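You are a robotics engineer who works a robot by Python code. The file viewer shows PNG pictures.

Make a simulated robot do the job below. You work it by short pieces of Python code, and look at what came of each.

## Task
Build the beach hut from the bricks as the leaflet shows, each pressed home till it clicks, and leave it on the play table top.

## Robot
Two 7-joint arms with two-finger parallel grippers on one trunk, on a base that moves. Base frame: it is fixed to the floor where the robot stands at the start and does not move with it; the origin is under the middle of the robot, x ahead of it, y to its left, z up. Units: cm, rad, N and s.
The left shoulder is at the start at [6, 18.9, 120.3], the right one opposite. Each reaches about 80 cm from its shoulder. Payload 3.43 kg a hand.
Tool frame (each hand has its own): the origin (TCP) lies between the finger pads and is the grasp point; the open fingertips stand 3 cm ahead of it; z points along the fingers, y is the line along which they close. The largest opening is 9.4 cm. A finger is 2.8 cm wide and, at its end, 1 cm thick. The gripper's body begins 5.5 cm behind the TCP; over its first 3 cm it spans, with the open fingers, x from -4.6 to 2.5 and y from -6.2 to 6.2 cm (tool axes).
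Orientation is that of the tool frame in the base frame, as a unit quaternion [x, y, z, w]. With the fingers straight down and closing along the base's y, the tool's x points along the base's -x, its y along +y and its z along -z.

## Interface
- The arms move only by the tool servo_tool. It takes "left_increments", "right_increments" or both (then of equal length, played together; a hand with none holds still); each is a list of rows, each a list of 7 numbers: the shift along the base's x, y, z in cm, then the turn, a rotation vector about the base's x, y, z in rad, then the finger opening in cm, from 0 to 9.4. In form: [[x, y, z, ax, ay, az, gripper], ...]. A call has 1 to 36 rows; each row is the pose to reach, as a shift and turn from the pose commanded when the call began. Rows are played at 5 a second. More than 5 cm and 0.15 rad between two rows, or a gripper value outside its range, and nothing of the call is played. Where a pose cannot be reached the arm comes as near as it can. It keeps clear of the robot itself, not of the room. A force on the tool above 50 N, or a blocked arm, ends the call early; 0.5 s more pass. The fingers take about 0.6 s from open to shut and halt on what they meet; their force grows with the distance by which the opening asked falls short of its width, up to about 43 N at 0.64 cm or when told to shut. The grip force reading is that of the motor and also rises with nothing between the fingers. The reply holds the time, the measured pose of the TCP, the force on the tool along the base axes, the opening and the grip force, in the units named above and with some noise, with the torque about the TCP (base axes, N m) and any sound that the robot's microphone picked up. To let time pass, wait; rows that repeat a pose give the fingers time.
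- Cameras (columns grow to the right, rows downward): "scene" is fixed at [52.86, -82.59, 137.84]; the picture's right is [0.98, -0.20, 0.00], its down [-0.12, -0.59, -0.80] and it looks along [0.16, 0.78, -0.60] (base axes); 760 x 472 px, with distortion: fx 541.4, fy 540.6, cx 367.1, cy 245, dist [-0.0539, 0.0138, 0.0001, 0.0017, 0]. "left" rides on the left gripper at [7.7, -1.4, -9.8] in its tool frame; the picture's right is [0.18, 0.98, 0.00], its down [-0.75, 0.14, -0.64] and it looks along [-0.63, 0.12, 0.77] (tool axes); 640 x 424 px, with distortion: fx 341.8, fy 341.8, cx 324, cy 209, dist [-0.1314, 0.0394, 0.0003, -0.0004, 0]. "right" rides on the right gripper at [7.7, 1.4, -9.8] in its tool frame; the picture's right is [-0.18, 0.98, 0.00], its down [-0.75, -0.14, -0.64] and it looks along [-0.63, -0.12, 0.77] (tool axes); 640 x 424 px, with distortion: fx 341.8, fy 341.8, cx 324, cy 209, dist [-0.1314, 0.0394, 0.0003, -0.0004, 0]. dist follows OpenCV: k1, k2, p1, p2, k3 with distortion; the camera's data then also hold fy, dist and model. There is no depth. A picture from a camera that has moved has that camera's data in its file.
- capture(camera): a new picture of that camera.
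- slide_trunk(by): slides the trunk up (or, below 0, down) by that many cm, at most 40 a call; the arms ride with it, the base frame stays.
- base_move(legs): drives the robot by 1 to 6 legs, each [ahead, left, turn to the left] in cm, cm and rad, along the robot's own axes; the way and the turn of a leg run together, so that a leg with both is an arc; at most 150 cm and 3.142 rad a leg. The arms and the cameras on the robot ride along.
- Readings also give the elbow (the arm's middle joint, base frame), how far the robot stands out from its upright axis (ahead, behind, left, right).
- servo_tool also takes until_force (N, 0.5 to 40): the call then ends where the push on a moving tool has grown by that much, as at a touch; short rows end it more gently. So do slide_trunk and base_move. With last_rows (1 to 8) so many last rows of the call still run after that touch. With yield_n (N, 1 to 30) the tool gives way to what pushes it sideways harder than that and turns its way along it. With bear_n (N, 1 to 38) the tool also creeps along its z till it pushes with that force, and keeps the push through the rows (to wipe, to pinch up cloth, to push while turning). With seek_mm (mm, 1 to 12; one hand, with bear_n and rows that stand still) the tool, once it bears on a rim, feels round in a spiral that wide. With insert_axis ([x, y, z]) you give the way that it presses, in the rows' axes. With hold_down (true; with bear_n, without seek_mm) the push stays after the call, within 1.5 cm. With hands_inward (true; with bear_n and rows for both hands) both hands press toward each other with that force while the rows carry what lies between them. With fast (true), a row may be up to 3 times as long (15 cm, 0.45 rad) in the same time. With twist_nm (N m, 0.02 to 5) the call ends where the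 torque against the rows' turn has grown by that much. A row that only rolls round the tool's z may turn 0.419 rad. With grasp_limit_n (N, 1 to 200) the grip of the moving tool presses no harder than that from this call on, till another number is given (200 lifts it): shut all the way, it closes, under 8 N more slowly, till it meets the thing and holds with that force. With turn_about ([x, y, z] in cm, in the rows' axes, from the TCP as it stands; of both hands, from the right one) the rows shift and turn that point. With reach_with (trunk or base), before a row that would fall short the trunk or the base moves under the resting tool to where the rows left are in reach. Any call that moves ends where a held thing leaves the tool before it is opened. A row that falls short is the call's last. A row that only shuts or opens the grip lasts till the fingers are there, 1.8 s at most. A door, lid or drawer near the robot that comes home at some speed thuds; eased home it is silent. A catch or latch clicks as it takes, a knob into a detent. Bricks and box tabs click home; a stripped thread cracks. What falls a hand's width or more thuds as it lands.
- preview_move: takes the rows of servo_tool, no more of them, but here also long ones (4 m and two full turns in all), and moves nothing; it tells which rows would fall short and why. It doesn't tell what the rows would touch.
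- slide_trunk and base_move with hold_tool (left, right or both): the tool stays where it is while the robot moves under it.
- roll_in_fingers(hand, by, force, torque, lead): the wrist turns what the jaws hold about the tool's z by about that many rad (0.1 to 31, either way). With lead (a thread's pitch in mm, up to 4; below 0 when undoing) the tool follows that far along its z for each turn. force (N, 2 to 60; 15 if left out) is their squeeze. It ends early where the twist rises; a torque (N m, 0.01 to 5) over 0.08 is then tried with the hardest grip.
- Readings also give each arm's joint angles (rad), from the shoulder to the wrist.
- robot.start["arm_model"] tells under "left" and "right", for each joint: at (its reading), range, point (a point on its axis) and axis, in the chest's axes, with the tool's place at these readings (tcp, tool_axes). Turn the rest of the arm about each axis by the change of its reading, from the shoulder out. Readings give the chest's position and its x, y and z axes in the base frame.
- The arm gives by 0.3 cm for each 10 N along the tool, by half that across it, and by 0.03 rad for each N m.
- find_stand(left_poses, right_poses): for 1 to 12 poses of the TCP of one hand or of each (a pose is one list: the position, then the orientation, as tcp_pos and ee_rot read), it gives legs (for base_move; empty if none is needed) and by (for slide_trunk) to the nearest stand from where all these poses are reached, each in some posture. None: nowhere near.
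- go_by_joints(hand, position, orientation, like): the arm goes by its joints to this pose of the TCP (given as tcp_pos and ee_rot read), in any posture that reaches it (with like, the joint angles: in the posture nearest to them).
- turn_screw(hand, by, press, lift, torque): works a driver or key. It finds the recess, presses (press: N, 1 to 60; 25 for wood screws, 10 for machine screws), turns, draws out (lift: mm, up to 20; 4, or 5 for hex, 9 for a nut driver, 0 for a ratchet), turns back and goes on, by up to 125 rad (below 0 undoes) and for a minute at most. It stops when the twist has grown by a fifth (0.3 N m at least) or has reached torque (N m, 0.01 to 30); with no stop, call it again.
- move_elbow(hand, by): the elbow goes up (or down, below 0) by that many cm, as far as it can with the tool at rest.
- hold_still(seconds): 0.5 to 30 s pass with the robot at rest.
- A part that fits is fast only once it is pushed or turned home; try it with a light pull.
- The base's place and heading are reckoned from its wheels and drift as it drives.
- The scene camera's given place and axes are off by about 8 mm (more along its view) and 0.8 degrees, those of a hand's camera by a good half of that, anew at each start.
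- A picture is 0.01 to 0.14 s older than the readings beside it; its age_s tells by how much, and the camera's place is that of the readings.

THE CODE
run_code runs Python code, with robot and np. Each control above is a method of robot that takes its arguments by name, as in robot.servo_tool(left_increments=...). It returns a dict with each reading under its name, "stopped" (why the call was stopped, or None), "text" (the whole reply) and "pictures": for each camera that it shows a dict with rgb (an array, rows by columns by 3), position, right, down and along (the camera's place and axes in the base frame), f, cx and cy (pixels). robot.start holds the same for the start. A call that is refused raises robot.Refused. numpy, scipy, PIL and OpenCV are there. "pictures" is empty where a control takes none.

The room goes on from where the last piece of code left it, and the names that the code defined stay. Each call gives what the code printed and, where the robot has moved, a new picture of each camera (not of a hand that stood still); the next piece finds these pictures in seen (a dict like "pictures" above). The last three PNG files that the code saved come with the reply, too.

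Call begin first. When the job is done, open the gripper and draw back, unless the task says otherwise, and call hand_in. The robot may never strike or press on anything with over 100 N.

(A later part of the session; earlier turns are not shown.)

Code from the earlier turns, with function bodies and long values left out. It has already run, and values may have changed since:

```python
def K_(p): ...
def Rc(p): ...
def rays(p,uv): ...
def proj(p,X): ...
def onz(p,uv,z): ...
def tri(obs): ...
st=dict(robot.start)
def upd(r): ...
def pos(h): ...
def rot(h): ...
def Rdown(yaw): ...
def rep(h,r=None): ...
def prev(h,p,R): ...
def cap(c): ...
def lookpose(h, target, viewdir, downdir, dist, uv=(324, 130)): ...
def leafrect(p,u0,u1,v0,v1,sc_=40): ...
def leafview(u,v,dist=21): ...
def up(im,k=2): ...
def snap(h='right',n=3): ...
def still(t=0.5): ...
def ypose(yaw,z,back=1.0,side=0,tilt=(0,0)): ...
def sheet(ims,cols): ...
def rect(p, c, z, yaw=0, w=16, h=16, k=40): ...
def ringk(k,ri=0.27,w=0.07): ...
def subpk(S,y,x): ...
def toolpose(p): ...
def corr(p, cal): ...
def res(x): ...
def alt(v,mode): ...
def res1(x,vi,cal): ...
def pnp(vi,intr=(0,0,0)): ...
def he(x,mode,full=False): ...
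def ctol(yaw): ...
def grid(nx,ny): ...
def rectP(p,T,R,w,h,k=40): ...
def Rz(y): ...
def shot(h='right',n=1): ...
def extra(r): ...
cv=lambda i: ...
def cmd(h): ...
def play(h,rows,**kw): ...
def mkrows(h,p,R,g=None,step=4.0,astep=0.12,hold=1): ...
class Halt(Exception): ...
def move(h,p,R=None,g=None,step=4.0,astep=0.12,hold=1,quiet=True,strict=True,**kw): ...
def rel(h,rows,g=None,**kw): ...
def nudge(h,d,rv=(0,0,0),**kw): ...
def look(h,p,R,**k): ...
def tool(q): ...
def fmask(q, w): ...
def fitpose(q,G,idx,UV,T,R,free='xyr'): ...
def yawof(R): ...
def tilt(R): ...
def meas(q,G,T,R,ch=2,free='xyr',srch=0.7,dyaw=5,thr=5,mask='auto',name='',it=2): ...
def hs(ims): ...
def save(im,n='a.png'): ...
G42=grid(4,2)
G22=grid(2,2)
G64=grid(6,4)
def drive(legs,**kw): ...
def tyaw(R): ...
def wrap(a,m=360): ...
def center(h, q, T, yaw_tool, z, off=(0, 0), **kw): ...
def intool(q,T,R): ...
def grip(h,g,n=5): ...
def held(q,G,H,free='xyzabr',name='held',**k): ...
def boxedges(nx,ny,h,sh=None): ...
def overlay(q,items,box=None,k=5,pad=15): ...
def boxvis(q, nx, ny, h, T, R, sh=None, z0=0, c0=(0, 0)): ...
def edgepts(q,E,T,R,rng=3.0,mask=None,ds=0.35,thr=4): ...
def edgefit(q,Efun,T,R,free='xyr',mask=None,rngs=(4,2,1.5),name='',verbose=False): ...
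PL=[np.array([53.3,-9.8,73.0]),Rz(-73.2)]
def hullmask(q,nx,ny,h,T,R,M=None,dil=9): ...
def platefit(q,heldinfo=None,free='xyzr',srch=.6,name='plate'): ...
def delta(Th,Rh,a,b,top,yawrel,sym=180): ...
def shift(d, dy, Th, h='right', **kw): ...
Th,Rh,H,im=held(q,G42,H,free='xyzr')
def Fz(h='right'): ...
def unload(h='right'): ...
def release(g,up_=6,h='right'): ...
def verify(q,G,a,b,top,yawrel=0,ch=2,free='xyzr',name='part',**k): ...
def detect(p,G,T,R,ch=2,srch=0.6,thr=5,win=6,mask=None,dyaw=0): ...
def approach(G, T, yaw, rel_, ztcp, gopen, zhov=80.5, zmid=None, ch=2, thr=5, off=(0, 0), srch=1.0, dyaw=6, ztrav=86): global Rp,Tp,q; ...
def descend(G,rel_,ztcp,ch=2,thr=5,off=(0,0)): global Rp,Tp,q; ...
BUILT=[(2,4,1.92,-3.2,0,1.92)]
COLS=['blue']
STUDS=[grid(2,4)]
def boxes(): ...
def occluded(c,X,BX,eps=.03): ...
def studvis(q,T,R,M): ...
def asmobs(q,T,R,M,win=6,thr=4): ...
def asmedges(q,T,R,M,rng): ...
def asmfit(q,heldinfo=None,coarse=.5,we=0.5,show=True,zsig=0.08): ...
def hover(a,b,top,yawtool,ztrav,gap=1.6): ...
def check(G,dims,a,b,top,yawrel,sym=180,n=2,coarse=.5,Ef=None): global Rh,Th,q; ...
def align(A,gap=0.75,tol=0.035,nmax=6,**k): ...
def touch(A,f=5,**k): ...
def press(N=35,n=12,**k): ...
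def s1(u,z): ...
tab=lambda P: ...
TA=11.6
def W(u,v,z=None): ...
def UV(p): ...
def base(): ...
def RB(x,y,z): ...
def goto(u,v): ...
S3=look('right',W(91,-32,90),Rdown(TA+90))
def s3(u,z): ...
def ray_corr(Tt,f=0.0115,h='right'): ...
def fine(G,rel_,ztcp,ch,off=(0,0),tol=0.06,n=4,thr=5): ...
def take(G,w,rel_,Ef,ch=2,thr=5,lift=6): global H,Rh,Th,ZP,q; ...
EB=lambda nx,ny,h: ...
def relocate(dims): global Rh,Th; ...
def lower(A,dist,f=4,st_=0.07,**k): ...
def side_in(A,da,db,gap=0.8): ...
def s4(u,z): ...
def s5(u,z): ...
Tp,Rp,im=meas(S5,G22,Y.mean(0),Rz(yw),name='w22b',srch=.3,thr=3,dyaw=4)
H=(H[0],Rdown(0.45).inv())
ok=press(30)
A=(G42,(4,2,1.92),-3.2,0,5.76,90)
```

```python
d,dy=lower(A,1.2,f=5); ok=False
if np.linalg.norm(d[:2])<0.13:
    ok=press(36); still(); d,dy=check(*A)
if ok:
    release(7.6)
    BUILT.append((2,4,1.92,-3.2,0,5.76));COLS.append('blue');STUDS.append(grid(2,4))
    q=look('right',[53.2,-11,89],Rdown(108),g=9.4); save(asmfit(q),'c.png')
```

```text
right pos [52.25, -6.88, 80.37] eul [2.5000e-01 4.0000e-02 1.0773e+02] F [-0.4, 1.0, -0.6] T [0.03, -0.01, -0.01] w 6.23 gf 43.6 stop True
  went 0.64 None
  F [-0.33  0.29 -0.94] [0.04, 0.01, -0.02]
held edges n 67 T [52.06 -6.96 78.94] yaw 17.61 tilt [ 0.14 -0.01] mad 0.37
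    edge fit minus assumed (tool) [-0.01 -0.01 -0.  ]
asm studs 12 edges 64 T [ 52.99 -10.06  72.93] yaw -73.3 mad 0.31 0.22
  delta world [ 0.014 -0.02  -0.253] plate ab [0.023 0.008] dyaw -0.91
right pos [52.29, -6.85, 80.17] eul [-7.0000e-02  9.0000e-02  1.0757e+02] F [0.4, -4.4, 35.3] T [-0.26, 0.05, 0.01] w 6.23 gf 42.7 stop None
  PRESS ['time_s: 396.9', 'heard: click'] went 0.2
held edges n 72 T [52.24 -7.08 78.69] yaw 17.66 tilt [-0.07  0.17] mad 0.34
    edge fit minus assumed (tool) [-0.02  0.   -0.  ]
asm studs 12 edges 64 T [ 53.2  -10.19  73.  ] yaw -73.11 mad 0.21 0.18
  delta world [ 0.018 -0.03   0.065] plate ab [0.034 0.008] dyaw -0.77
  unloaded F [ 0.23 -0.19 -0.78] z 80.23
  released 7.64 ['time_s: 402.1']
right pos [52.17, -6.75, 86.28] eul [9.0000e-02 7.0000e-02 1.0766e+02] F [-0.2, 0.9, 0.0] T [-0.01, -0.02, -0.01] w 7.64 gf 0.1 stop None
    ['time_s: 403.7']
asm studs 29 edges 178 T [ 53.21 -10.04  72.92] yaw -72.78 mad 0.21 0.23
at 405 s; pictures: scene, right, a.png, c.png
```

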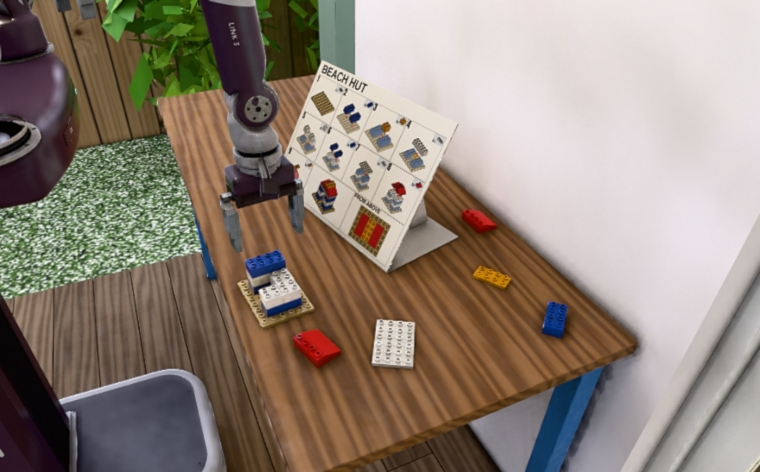

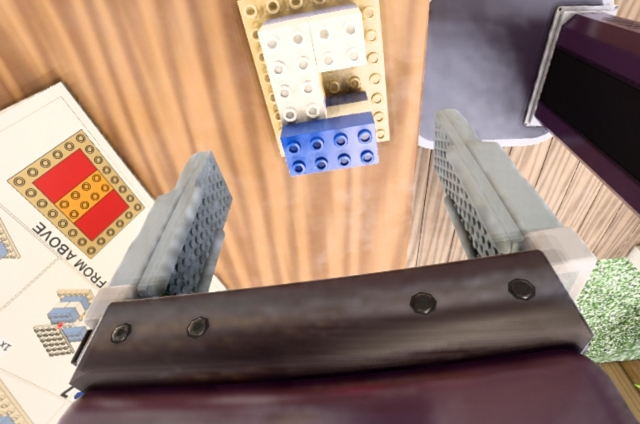

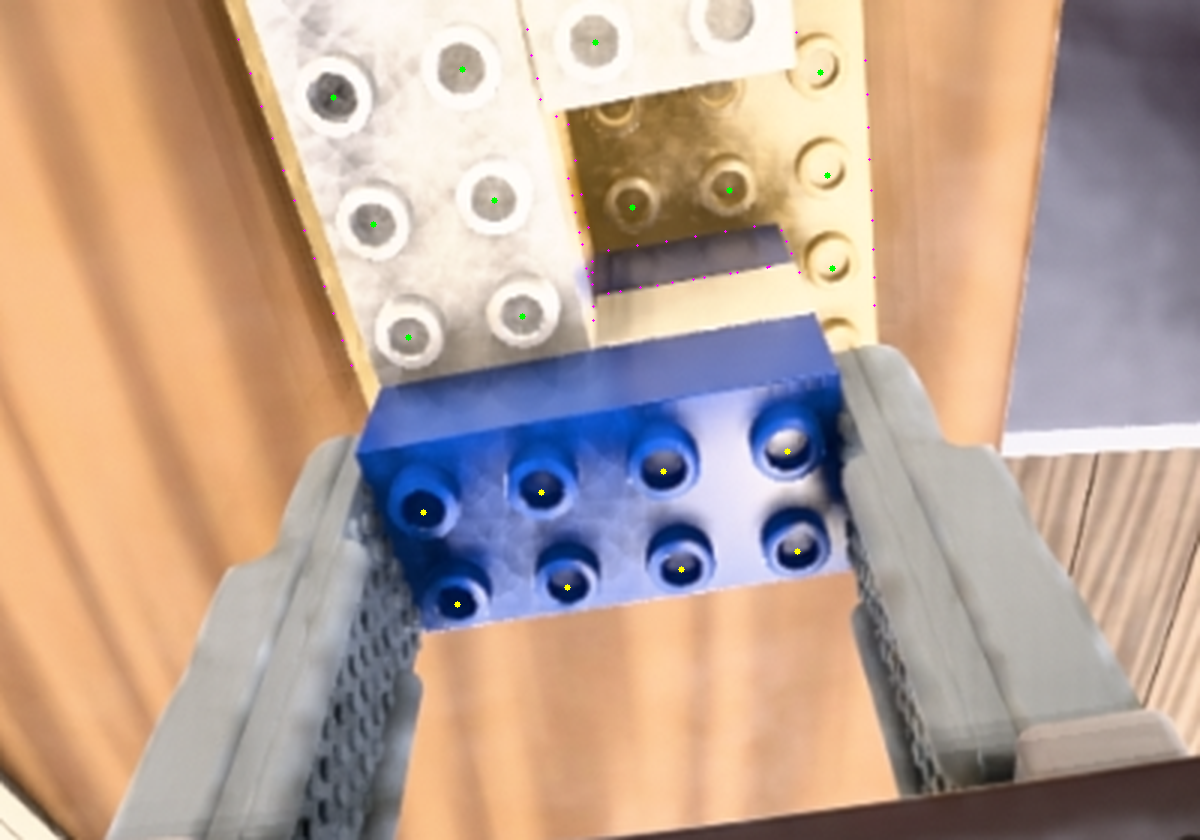

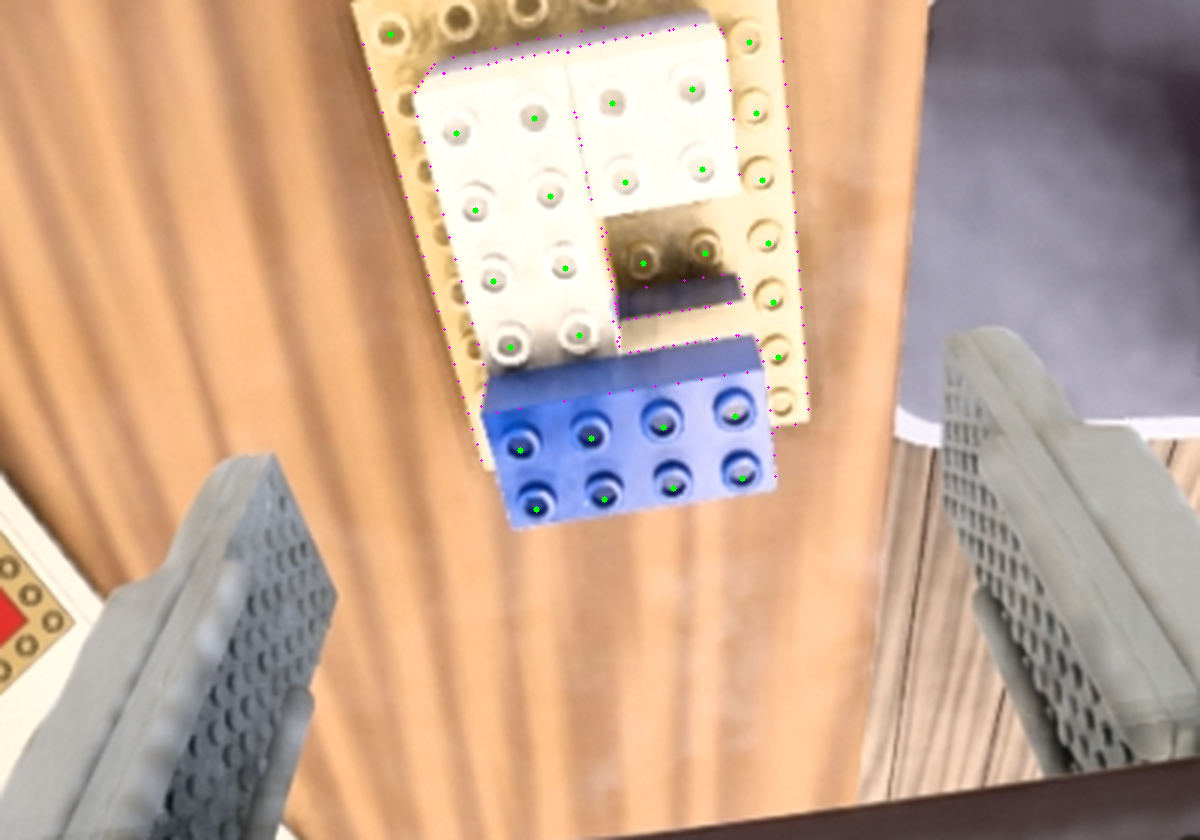

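```python
e=s1([(466,340),(533,371)],74.28); yw=np.degrees(np.arctan2(*(e[1]-e[0])[1::-1])); print(yw)
move('right',RB(38,-30,90),Rdown(TA))
goto(42,-11)
approach(G42,[98.7,-26.3,74.28],yw,-90,75.7,8.0,ztrav=87,srch=1.3,dyaw=8)
print(st['right_joint angles'])
```

```text
55.29631725360638
[44.65, -2.44, 0.196] ['time_s: 411.3'] None
base uv [ 43.2 -11.4] 11.2
hover n 8 / 8 T [ 99.82 -25.97  74.28] yaw 55.42 tilt [0. 0.] rms 0.08
mid n 8 / 8 T [ 99.94 -25.93  74.28] yaw 55.54 tilt [0. 0.] rms 0.18
   in tool [ 0.06 -0.04  3.6 ]
[0.332, 1.333, 0.187, 1.169, -0.003, 0.45, 0.482]
at 417 s; pictures: scene, right, left, a.png
```

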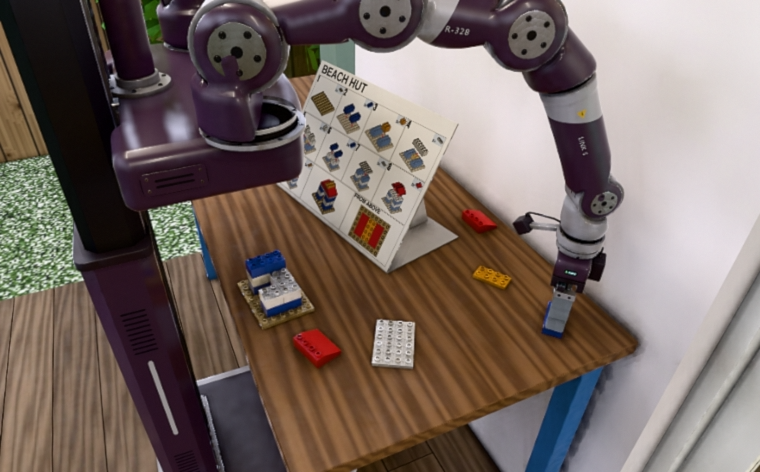

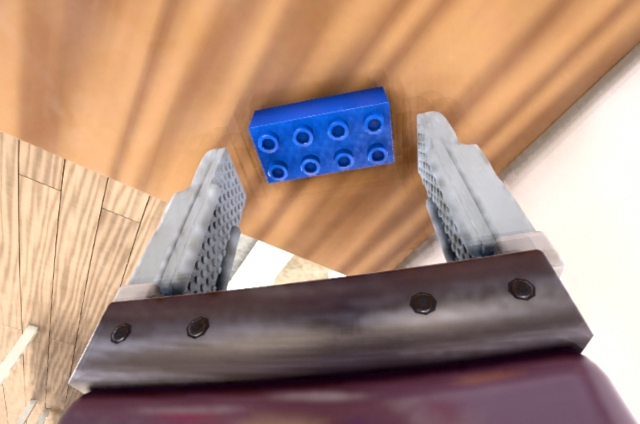

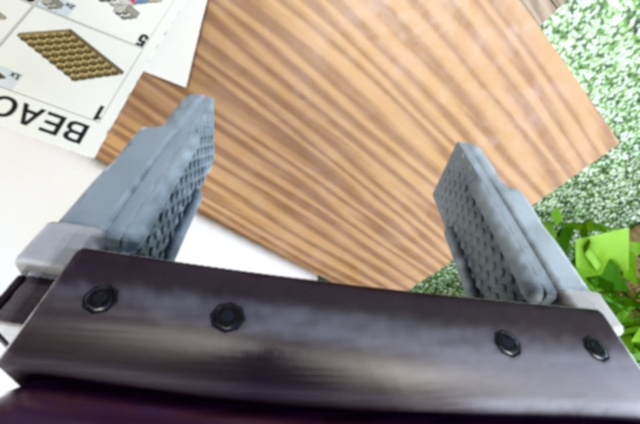

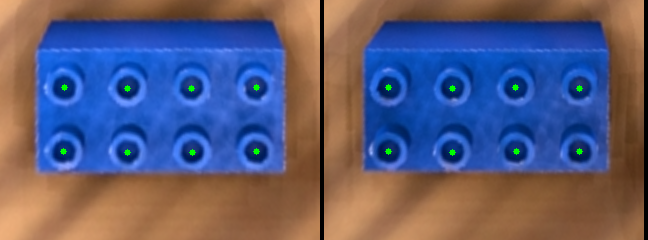

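```python
def take(G,w,rel_,Ef,ch=2,thr=5,lift=6):
    global q,H,Th,Rh,ZP
    rel('right',[(0,0,0)]*2,g=w+.5); grip('right',0,4); still()
    q=shot(); ZP=(pos('right')[2]+tool(q)[0][2])/2
    Ht=intool(q,Tp,Rp)[0]; Ht[2]=ZP-Tp[2]
    Rr=Rdown(rel_).inv()
    nudge('right',[0,0,lift],step=1.5); still(); rep('right'); q=shot(n=2)
    held(q,G,(Ht,Rr),free='xyzr',ch=ch,thr=thr,name='held(free)')
    Th,Rh,H,im=held(q,G,(Ht,Rr),free='xy',ch=ch,thr=thr); print('   pick z',round(ZP,2))
    for fr in('xy','xyzr','xyzabr'):
        Te,Re=edgefit(q,Ef,Th,Rh,fr,name=fr,rngs=(3,2,1.5)); Tt,Rt_=intool(q,Te,Re)
        print('      ',np.round(Tt,2),'corr',np.round(ray_corr(Tt),2),np.round((Rdown(0)*Rt_).as_euler('xyz',degrees=True),2))
        if fr=='xy': Hxy=Tt
        if fr=='xyzr': Hz=ray_corr(Tt); Rr=Rt_
    H=((Hxy+Hz)/2,Rr); print('H',np.round(H[0],2))
    t,Rt=tool(q); Th,Rh=Rt.apply(H[0])+t,Rt*H[1]
    save(overlay(q,[(Ef(Th,Rh),G,Th,Rh,(255,0,255))],None,4,25),'b.png')
fine(G42,-90,75.75,2,tol=.15)
take(G42,6.4,-90,EB(4,2,1.92))
move('right',W(80,-40,90),Rdown(60))
goto(12,-4)
q=look('right',[53.2,-11,91],Rdown(108))
relocate((4,2,1.92))
hover(3.2,0,5.76,180,89,gap=1.8)
A=(G42,(4,2,1.92),3.2,0,5.76,90)
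d,dy=align(A,gap=0.75,tol=0.05,nmax=5)
```

```text
low n 8 / 8 T [ 99.86 -26.01  74.28] yaw 55.48 tilt [0. 0.] rms 0.16
   in tool [-0.03  0.02  1.74] dyaw 0.1
right pos [99.96, -26.04, 76.14] eul [ -0.22  -0.07 -34.44] F [0.3, 0.1, 0.3] T [0.02, -0.01, -0.03] w 8.01 gf 0.1 stop None
right pos [100.06, -25.91, 76.01] eul [ -0.15  -0.29 -34.55] F [0.6, -0.4, 0.5] T [-0.02, -0.04, 0.0] w 6.22 gf 42.9 stop None
    ['time_s: 420.9']
right pos [99.97, -26.03, 82.04] eul [ -0.15  -0.29 -34.55] F [0.0, -0.4, 0.1] T [0.03, 0.02, -0.03] w 6.22 gf 42.8 stop None
held(free) n 8 / 8 T [ 99.86 -26.24  80.24] yaw 55.33 tilt [-0.17  0.26] rms 0.31
    in tool [-0.16 -0.03  1.84] [ 0.   0.  89.9]
held n 8 / 8 T [ 99.82 -26.2   80.32] yaw 55.43 tilt [-0.17  0.26] rms 0.38
    in tool [-0.11 -0.02  1.76] [ 0.  0. 90.]
   pick z 76.04
xy edges n 74 T [ 99.86 -26.22  80.32] yaw 55.43 tilt [-0.17  0.26] mad 0.54
       [-0.15 -0.01  1.76] corr [-0.06  0.01  1.63] [ 0.  0. 90.]
xyzr edges n 75 T [ 99.91 -26.25  80.18] yaw 55.26 tilt [-0.17  0.26] mad 0.35
       [-0.21 -0.01  1.91] corr [-0.12  0.01  1.77] [ 0.    0.   89.83]
xyzabr edges n 75 T [ 99.94 -26.26  80.18] yaw 54.93 tilt [1.46 0.02] mad 0.17
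       [-0.24  0.01  1.9 ] corr [-0.15  0.02  1.77] [ 1.48  0.74 89.51]
H [-0.13 -0.    1.77]
[11.82, -1.36, 0.2] ['time_s: 428.9'] None
base uv [11.3 -3.7] 11.5
asm studs 20 edges 130 T [53.18 -9.98 73.06] yaw -72.99 mad 0.15 0.2
asm studs 20 edges 130 T [53.18 -9.98 73.06] yaw -72.99 mad 0.16 0.2
held edges n 70 T [ 53.95 -13.27  80.45] yaw -162.99 tilt [0.07 0.15] mad 0.26
    edge fit minus assumed (tool) [-0. -0. -0.]
asm studs 15 edges 120 T [ 53.24 -10.09  72.92] yaw -72.81 mad 0.12 0.18
  delta world [ 0.237  0.127 -1.77 ] plate ab [-0.051  0.264] dyaw 0.18
held edges n 71 T [ 54.23 -13.15  79.47] yaw -162.96 tilt [-0.09  0.2 ] mad 0.23
    edge fit minus assumed (tool) [-0. -0. -0.]
asm studs 11 edges 131 T [ 53.32 -10.05  73.01] yaw -72.73 mad 0.23 0.17
  delta world [ 0.042  0.05  -0.709] plate ab [-0.036  0.055] dyaw 0.23
held edges n 70 T [ 54.28 -13.04  79.53] yaw -162.99 tilt [-0.03  0.09] mad 0.24
    edge fit minus assumed (tool) [-0. -0. -0.]
asm studs 11 edges 122 T [53.3  -9.97 73.03] yaw -72.77 mad 0.2 0.15
  delta world [-0.036  0.011 -0.743] plate ab [-0.021 -0.031] dyaw 0.22
at 437 s; pictures: scene, right, left, b.png, c.png, a.png
```

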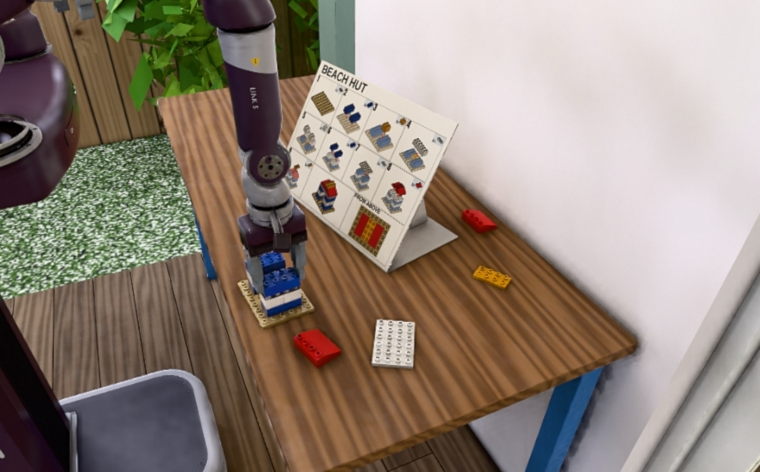

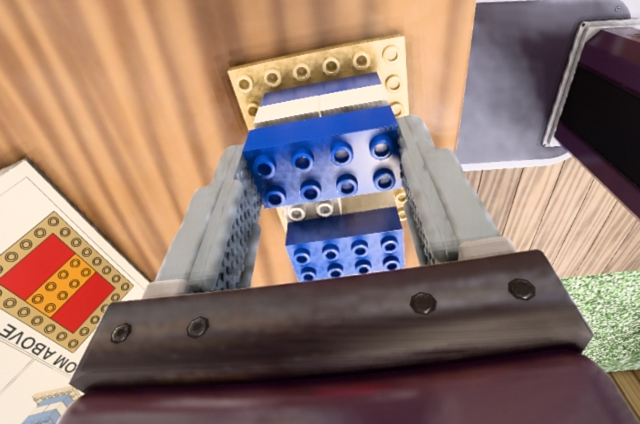

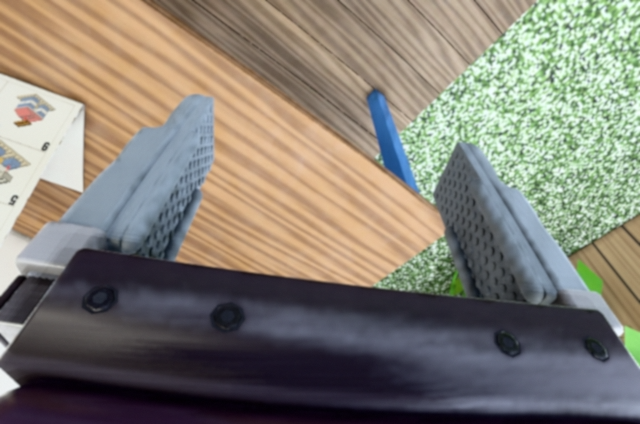

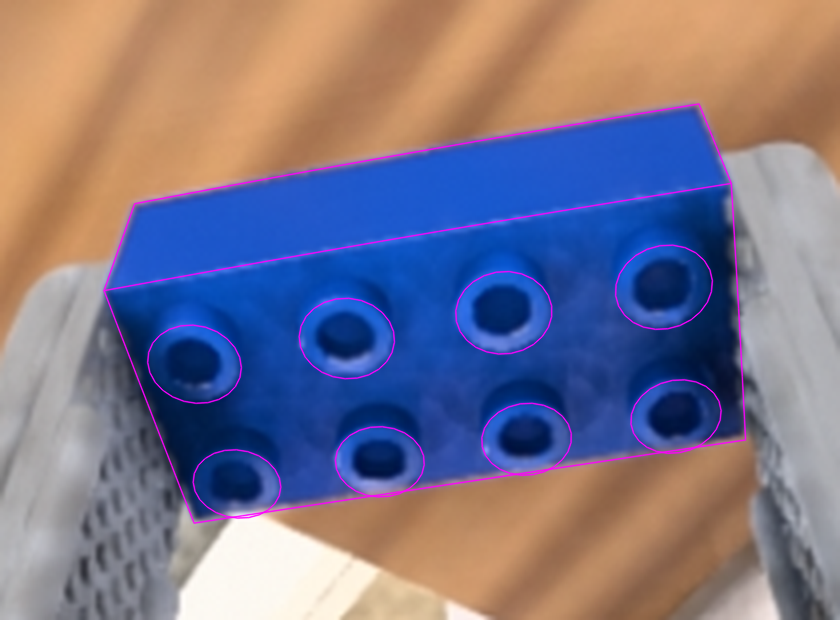

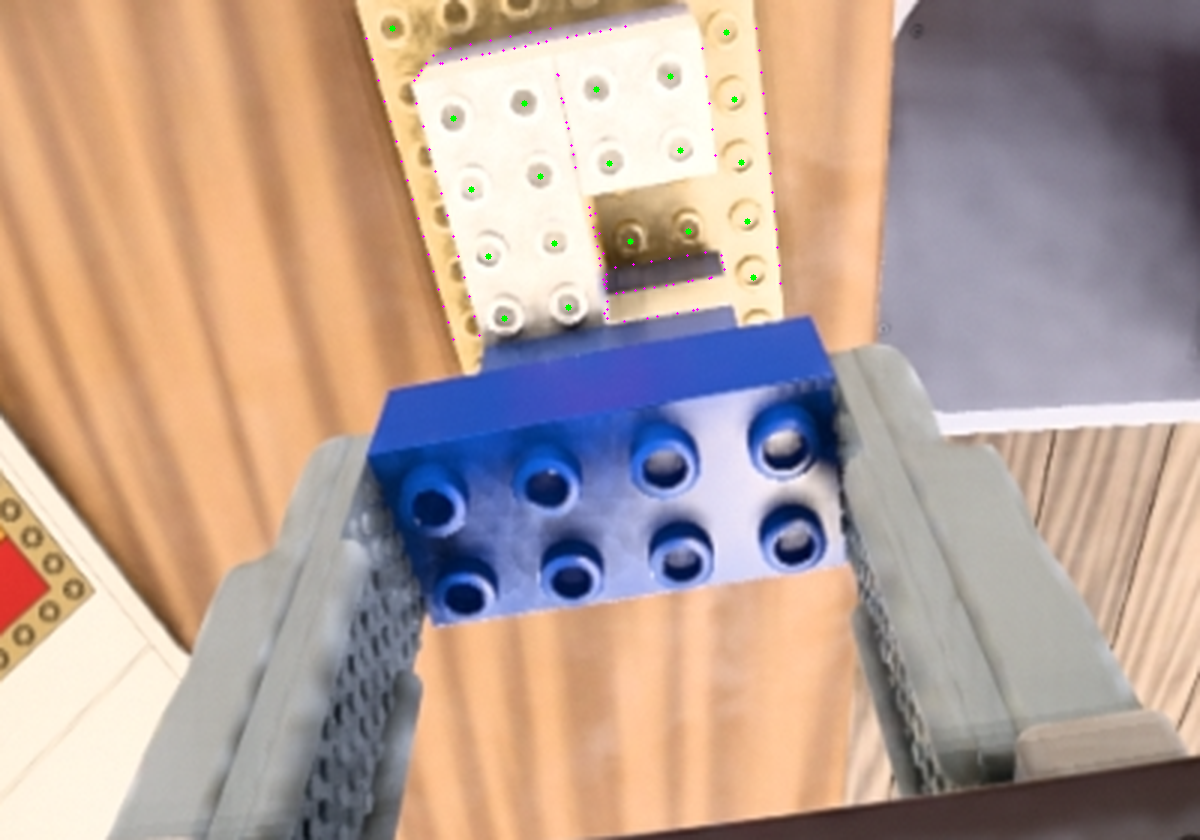

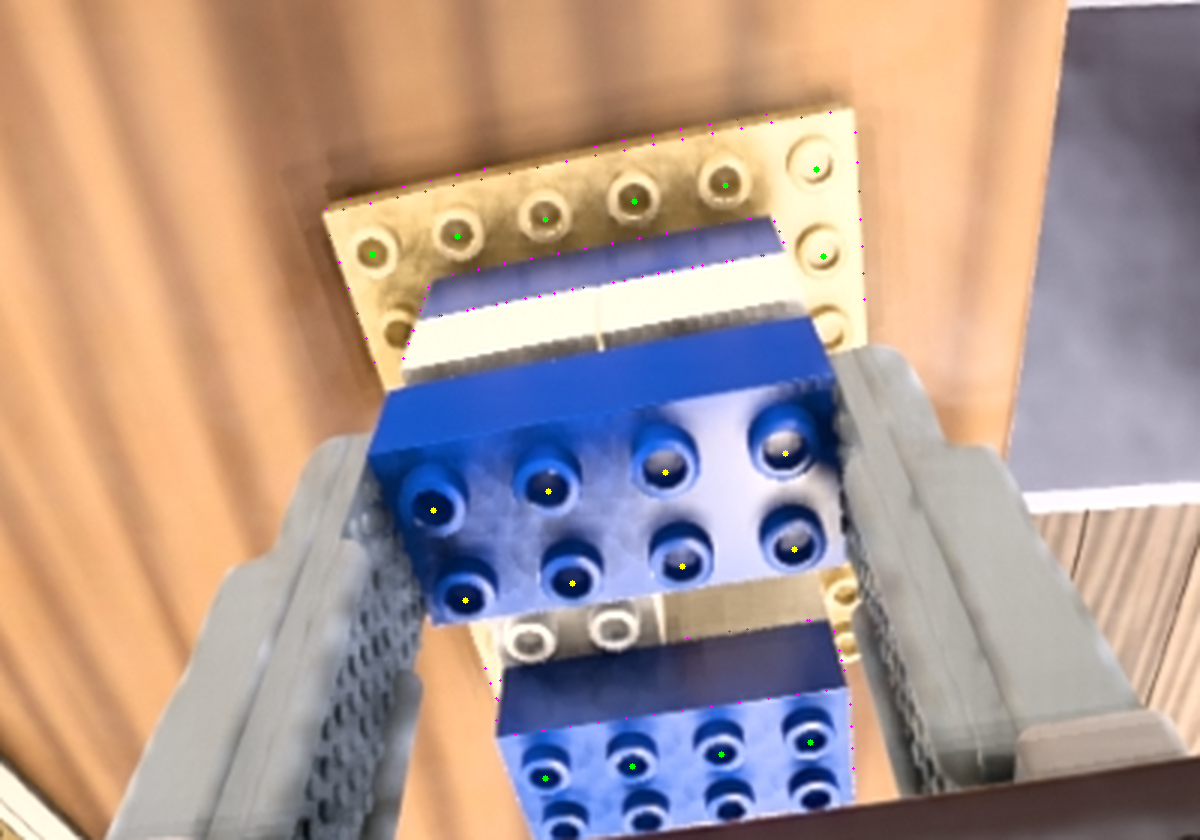

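```python
d,dy=lower(A,1.2,f=5); ok=False
if np.linalg.norm(d[:2])<0.13:
    ok=press(36); still(); d,dy=check(*A)
if ok:
    release(7.6)
    BUILT.append((2,4,1.92,3.2,0,5.76));COLS.append('blue');STUDS.append(grid(2,4))
    q=look('right',[53.2,-11,90],Rdown(108),g=9.4); save(asmfit(q),'c.png')
    e=onz(S3,[(312,12)],73)
    q=look('right',[69,-26,86],Rdown(75)); save(np.array(up(q['rgb'][:220,150:500],3)),'b.png')
```

```text
right pos [54.41, -13.16, 80.92] eul [-7.0000e-02  9.0000e-02  1.0715e+02] F [-0.1, 0.1, -1.9] T [-0.03, 0.02, 0.0] w 6.22 gf 43.4 stop True
  went 0.43 None
  F [-0.19  0.04 -0.7 ] [-0.06, 0.01, -0.01]
held edges n 69 T [ 54.31 -12.98  79.05] yaw -162.92 tilt [-0.05  0.11] mad 0.26
    edge fit minus assumed (tool) [-0.01 -0.   -0.  ]
asm studs 11 edges 127 T [53.37 -9.97 72.97] yaw -72.75 mad 0.3 0.2
  delta world [ 0.018 -0.038 -0.317] plate ab [0.041 0.006] dyaw 0.17
right pos [54.36, -13.13, 80.52] eul [ -0.23   0.12 107.15] F [0.1, -3.1, 34.7] T [0.14, 0.27, 0.03] w 6.22 gf 43.0 stop None
  PRESS ['time_s: 442.8', 'heard: click'] went 0.4
held edges n 70 T [ 54.23 -12.96  78.72] yaw -163.03 tilt [-0.23  0.18] mad 0.25
    edge fit minus assumed (tool) [-0.01 -0.01 -0.  ]
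asm studs 13 edges 129 T [53.31 -9.95 72.98] yaw -72.93 mad 0.22 0.17
  delta world [ 0.02  -0.041  0.017] plate ab [0.046 0.007] dyaw 0.1
  unloaded F [0.61 0.3  3.63] z 80.53
  released 7.63 ['time_s: 447.6']
right pos [54.41, -13.01, 86.63] eul [-7.0000e-02  9.0000e-02  1.0715e+02] F [0.1, 0.9, -0.2] T [0.05, -0.03, 0.02] w 7.63 gf 0.0 stop None
    ['time_s: 449.1']
asm studs 28 edges 193 T [53.23 -9.78 73.08] yaw -72.98 mad 0.17 0.24
at 453 s; pictures: scene, right, a.png, c.png, b.png
```

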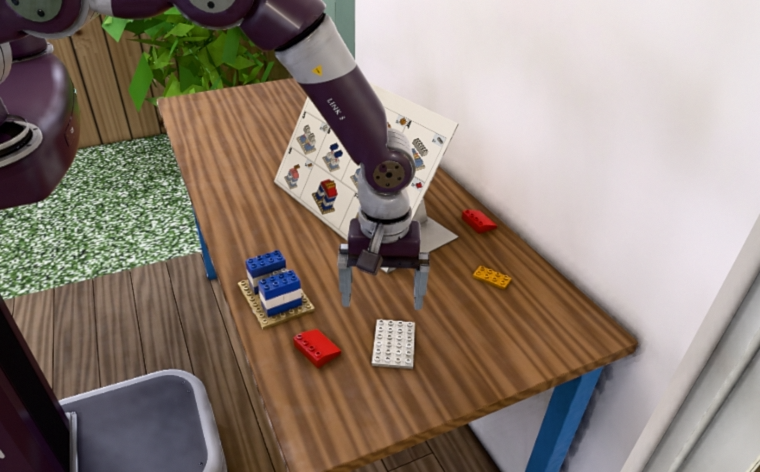

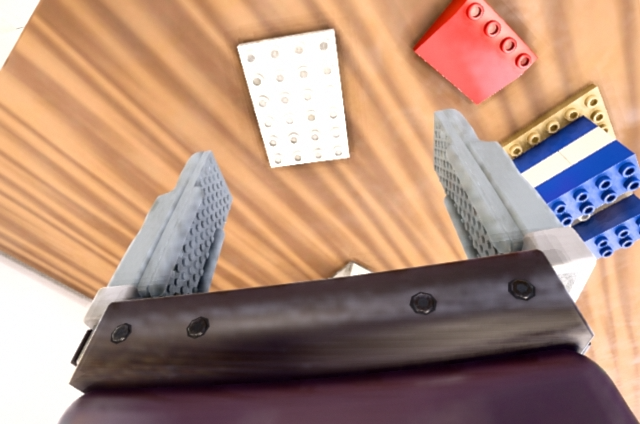

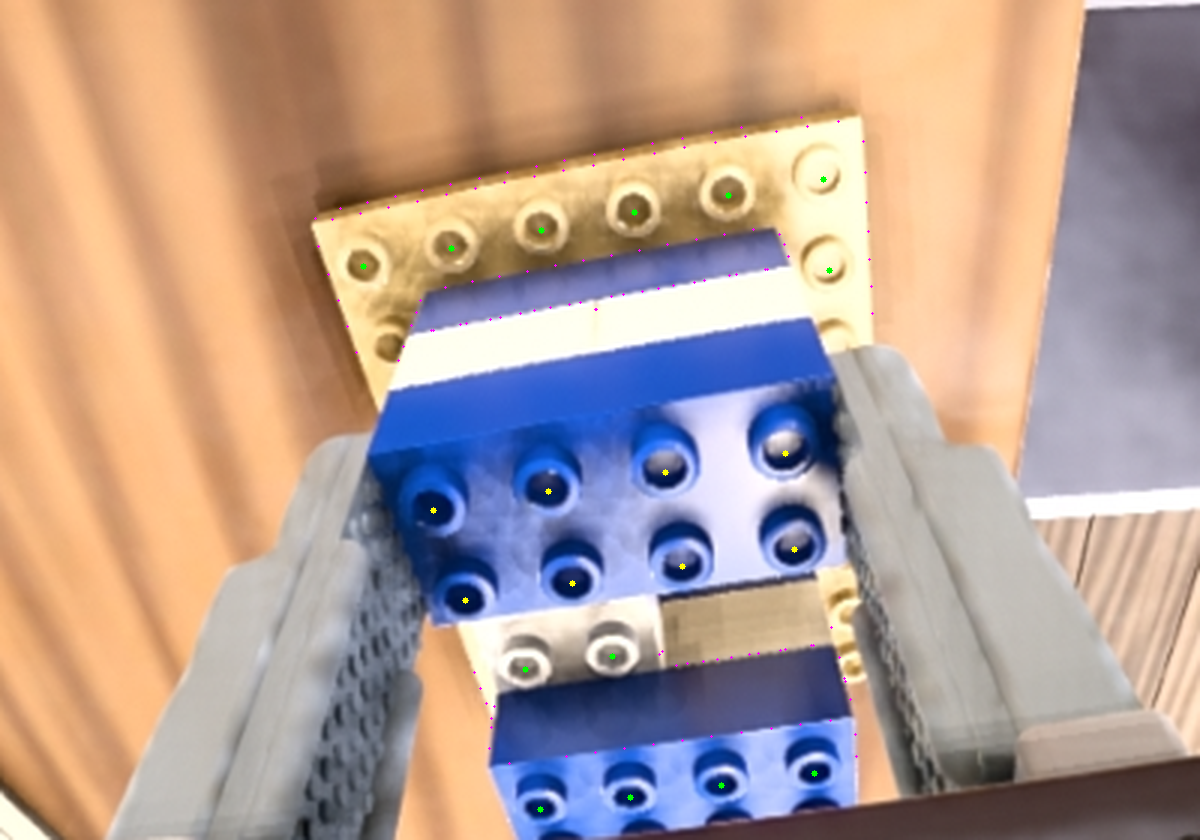

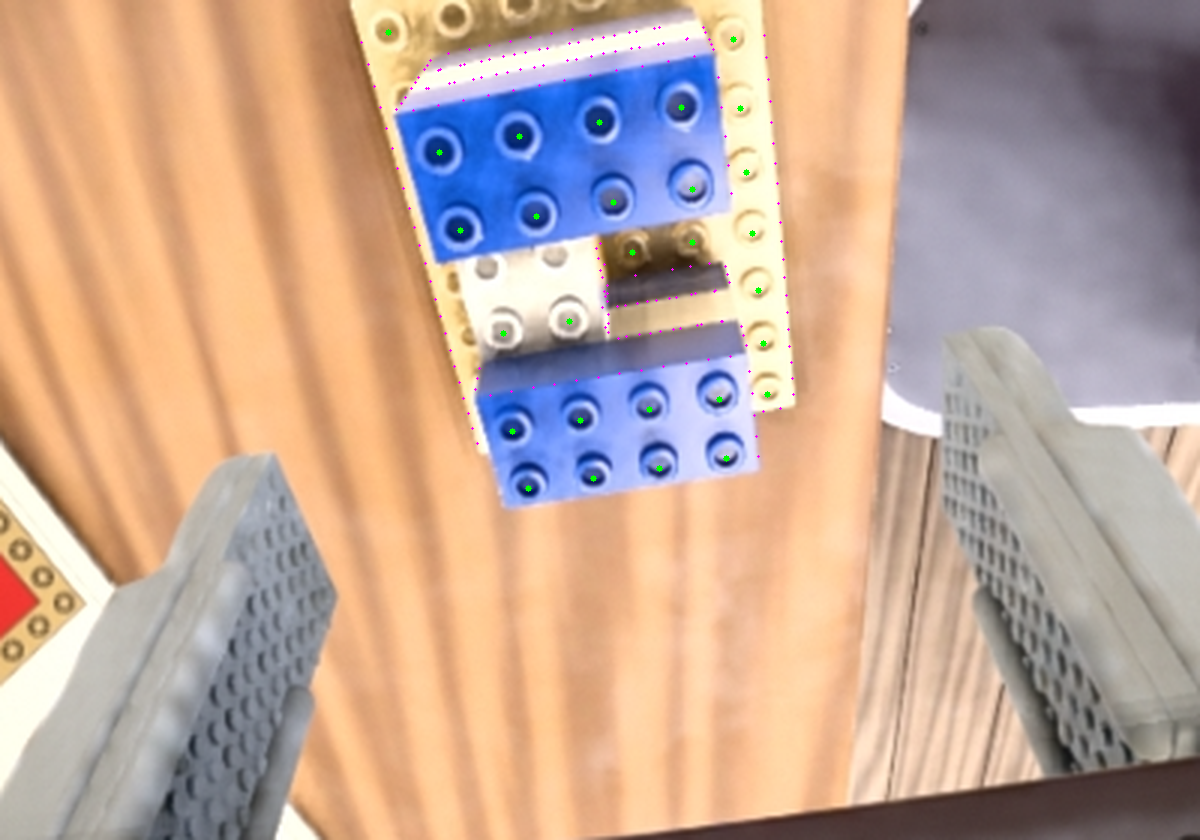

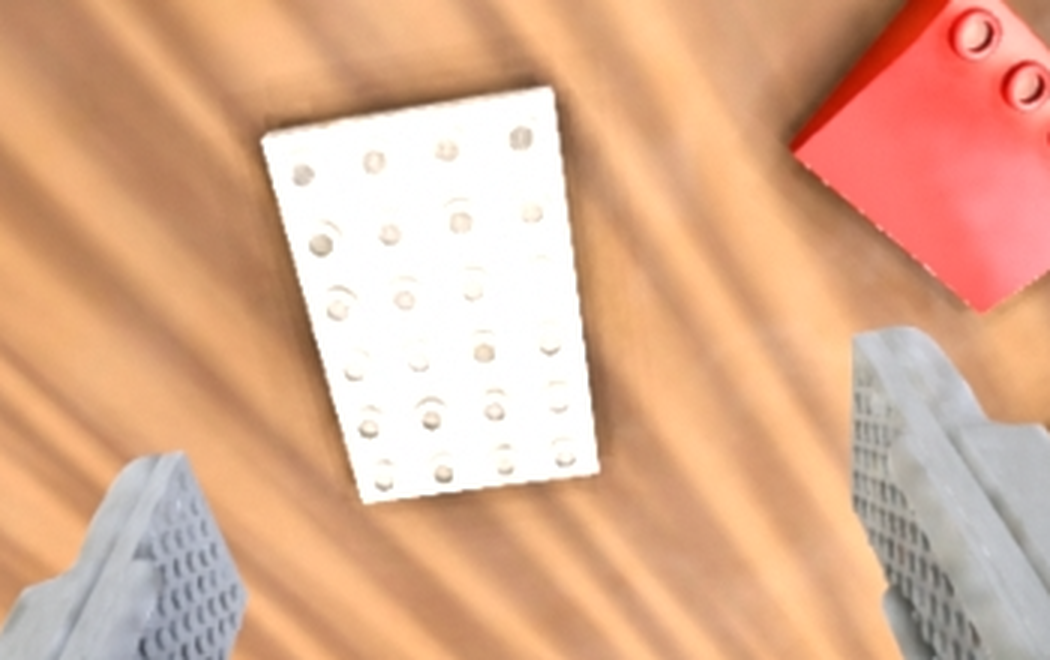

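```python
Y=onz(q,np.array([(303,174),(521,138),(566,455),(384,478)])/3+[150,0],73.0); yw=np.degrees(np.arctan2(*(Y[2]+Y[3]-Y[1]-Y[0])[1::-1])); print(Y.mean(0),yw)
Tw=Y.mean(0)
move('right',[64,-27,88],Rdown(yw))
goto(18,-6)
approach(G64,Tw,yw,0,75.1,8.0,zhov=79.5,ztrav=84,srch=.7,dyaw=3,thr=3,zmid=76.5)
print(st['right_joint angles'])
```

```text
[ 71.31903942 -25.07899134  73.        ] 72.52181646834919
[19.23, -2.32, 0.205] ['time_s: 455.9'] None
base uv [18.4 -6.1] 11.7
hover n 23 / 24 T [ 71.48 -24.9   73.  ] yaw 72.46 tilt [0. 0.] rms 0.21
mid n 23 / 24 T [ 71.53 -25.01  73.  ] yaw 72.5 tilt [0. 0.] rms 0.33
   in tool [-0.08  0.    3.81]
[0.337, 1.239, 0.342, 1.23, 0.016, 0.326, -1.41]
at 460 s; pictures: scene, right, left, a.png
```

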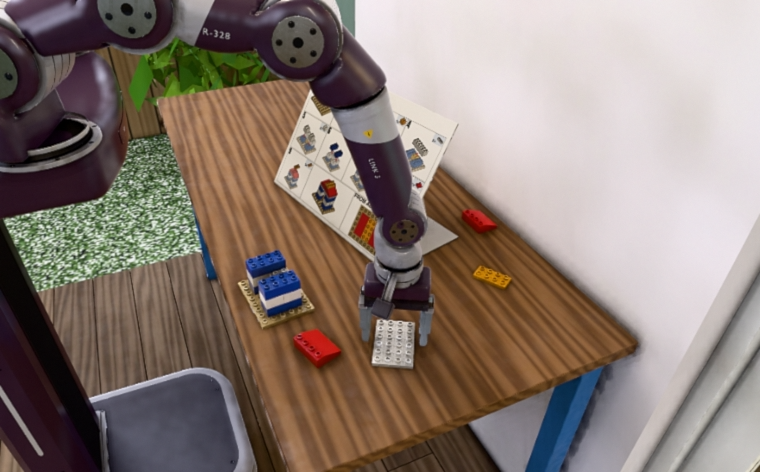

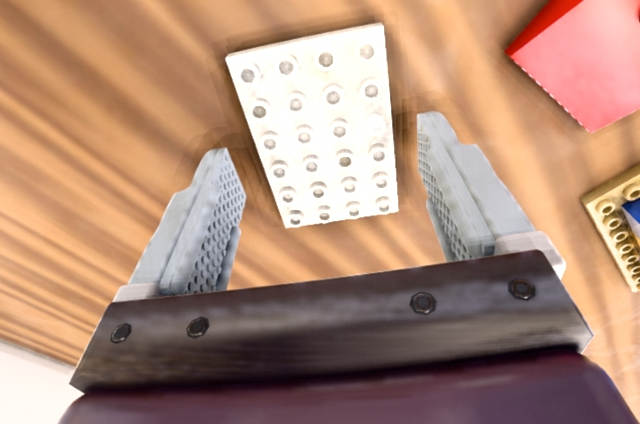

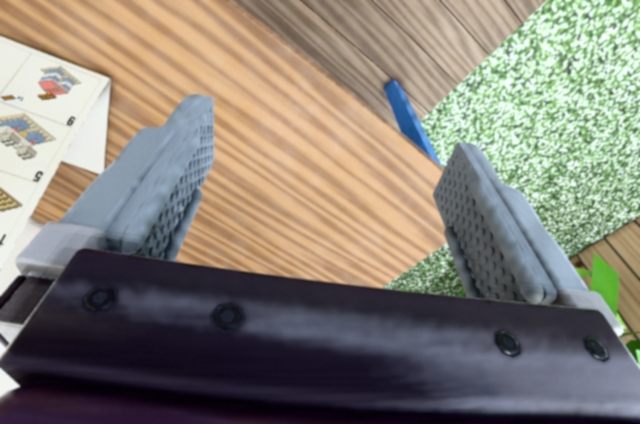

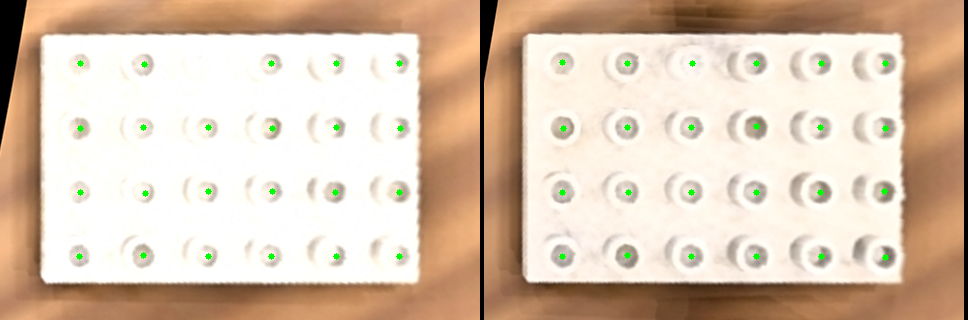

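```python
def tiptouch(G,rel_,ch=2,thr=3):
    global q,Tp,Rp
    descend(G,rel_,75.6,ch=ch,thr=thr)
    center('right',q,Tp,yawof(Rp)+rel_,75.55); still()
    r=rel('right',[(0,0,-0.05*i) for i in range(1,21)],until_force=2.5); rep('right',{'stopped':bool(r['stopped'])}); print(Fz())
    nudge('right',[0,0,0.05]); print(Fz(),pos('right')); q=shot()
    Tp,Rp,im=meas(q,G,Tp,Rp,name='low',srch=.4,dyaw=2,ch=ch,thr=thr); print('   in tool',np.round(intool(q,Tp,Rp)[0],2),'dyaw',round(wrap(tyaw(tool(q)[1])-yawof(Rp)-rel_),2))
tiptouch(G64,0)
take(G64,6.4,0,EB(6,4,.64),thr=3,lift=3)
```

```text
low n 24 / 24 T [ 71.47 -25.06  73.  ] yaw 72.45 tilt [0. 0.] rms 0.23
   in tool [ 0.19 -0.03  2.33] dyaw -0.02
right pos [71.62, -24.91, 75.43] eul [4.000e-02 2.500e-01 7.234e+01] F [0.5, 0.0, -0.3] T [0.02, -0.01, -0.01] w 8.0 gf 0.1 stop None
right pos [71.66, -25.12, 74.95] eul [ 2.000e-02 -1.600e-01  7.243e+01] F [0.8, 0.0, -0.1] T [0.04, 0.0, -0.01] w 8.0 gf 0.0 stop True
[ 0.54 -0.06  0.09]
[0.4  0.2  0.03] [ 71.7  -25.17  75.01]
low n 23 / 24 T [ 71.63 -25.14  73.  ] yaw 72.46 tilt [0. 0.] rms 0.19
   in tool [-0.08  0.09  1.95] dyaw -0.05
right pos [71.68, -25.12, 75.03] eul [ 0.28 -0.2  72.34] F [-0.3, 0.4, -0.6] T [0.01, 0.0, -0.03] w 6.25 gf 43.0 stop None
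    ['time_s: 469.9']
right pos [71.83, -25.17, 78.18] eul [ 0.28 -0.2  72.34] F [1.4, 0.5, -0.4] T [-0.02, -0.03, 0.02] w 6.25 gf 42.9 stop None
held(free) n 23 / 24 T [ 71.49 -25.13  76.1 ] yaw 72.51 tilt [ 0.26 -0.14] rms 0.22
    in tool [-0.07  0.    1.95] [0.   0.   0.03]
held n 23 / 24 T [ 71.48 -25.15  76.14] yaw 72.48 tilt [ 0.26 -0.14] rms 0.28
    in tool [-0.05  0.01  1.91] [0. 0. 0.]
   pick z 74.91
xy edges n 86 T [ 71.49 -25.12  76.14] yaw 72.48 tilt [ 0.26 -0.14] mad 0.25
       [-0.08  0.    1.91] corr [0.   0.02 1.78] [0. 0. 0.]
xyzr edges n 85 T [ 71.5  -25.11  76.1 ] yaw 72.57 tilt [ 0.26 -0.14] mad 0.14
       [-0.1  -0.    1.95] corr [-0.01  0.01  1.82] [0.  0.  0.1]
xyzabr edges n 85 T [ 71.5  -25.11  76.09] yaw 72.59 tilt [ 0.09 -0.35] mad 0.1
       [-0.1  -0.    1.97] corr [-0.01  0.01  1.83] [-0.1  -0.24  0.11]
H [-0.05  0.01  1.86]
at 472 s; pictures: scene, right, b.png
```

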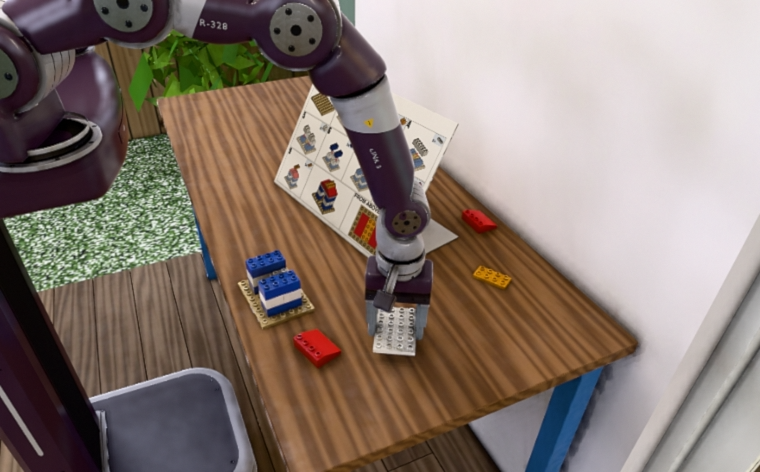

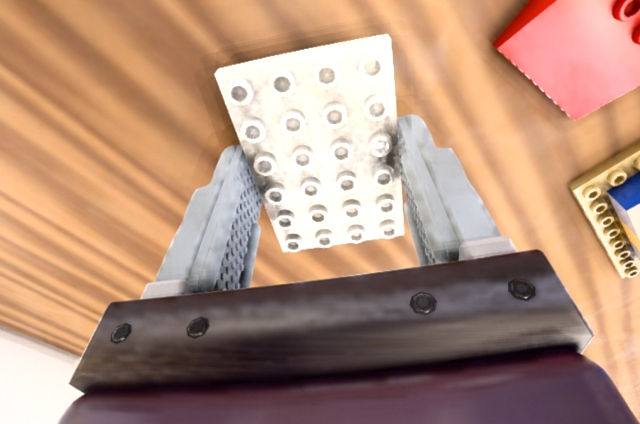

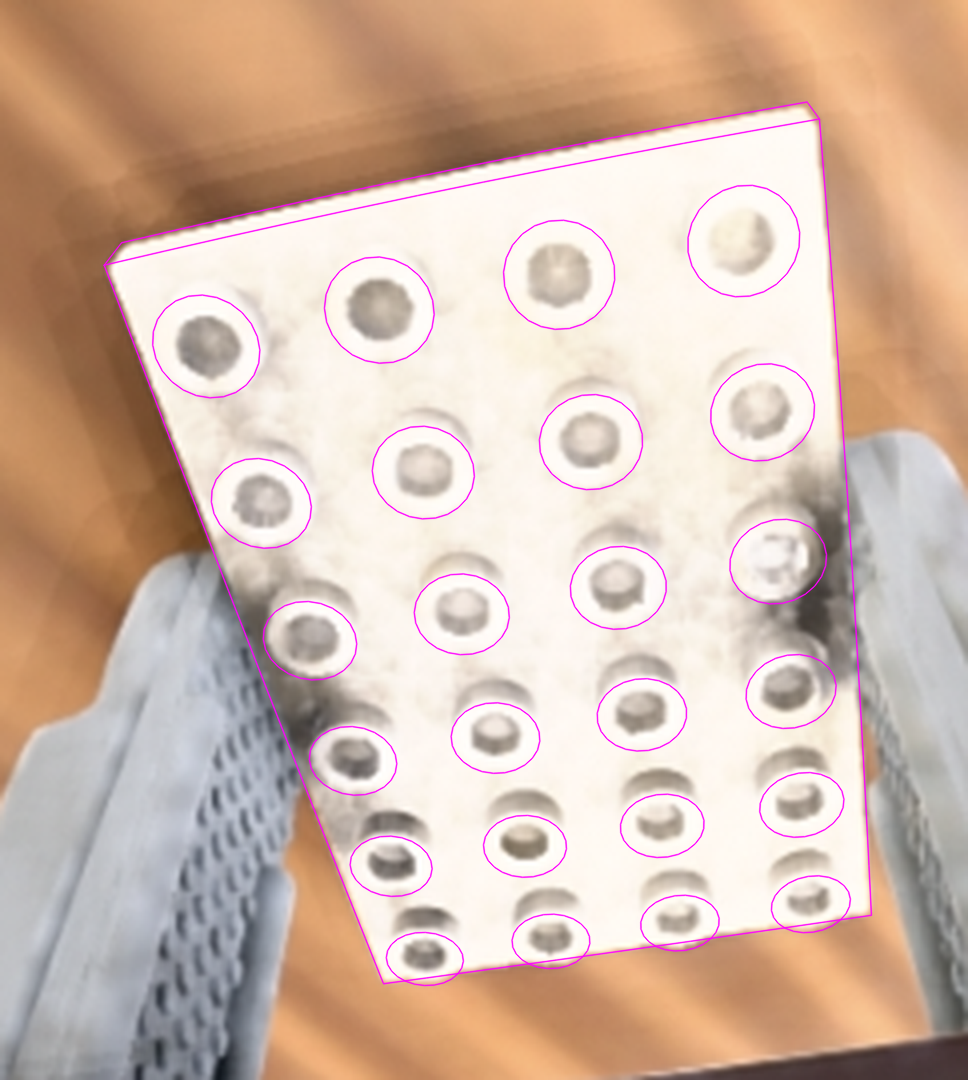

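```python
H=(np.array([-0.07,0.0,1.91]),H[1])
move('right',[68,-25,88],Rdown(90))
p_=PL[1].apply([0,8.5,0])+PL[0]
q=look('right',[p_[0],p_[1],89],Rdown(107))
relocate((6,4,.64)); print(st['right_joint angles'])
hover(0,0,6.4,180,88,gap=1.8)
A=(G64,(6,4,.64),0,0,6.4,0,180)
d,dy=check(*A); print(st['right_joint angles'])
```

```text
asm studs 14 edges 66 T [53.49 -9.97 72.9 ] yaw -72.96 mad 0.21 0.13
asm studs 14 edges 66 T [53.49 -9.97 72.9 ] yaw -72.96 mad 0.21 0.13
[-0.154, 0.668, 0.506, 1.768, 0.024, 0.201, -1.532]
held edges n 78 T [53.28 -9.97 81.11] yaw 107.17 tilt [0.03 0.13] mad 0.2
    edge fit minus assumed (tool) [-0.01  0.02  0.  ]
asm studs 2 edges 89 T [53.43 -9.9  72.97] yaw -72.9 mad 0.33 0.22
  delta world [ 0.126  0.073 -1.741] plate ab [-0.032  0.142] dyaw -0.07
[-0.162, 0.787, 0.621, 1.904, 0.002, -0.171, -1.503]
at 478 s; pictures: scene, right, c.png, a.png
```

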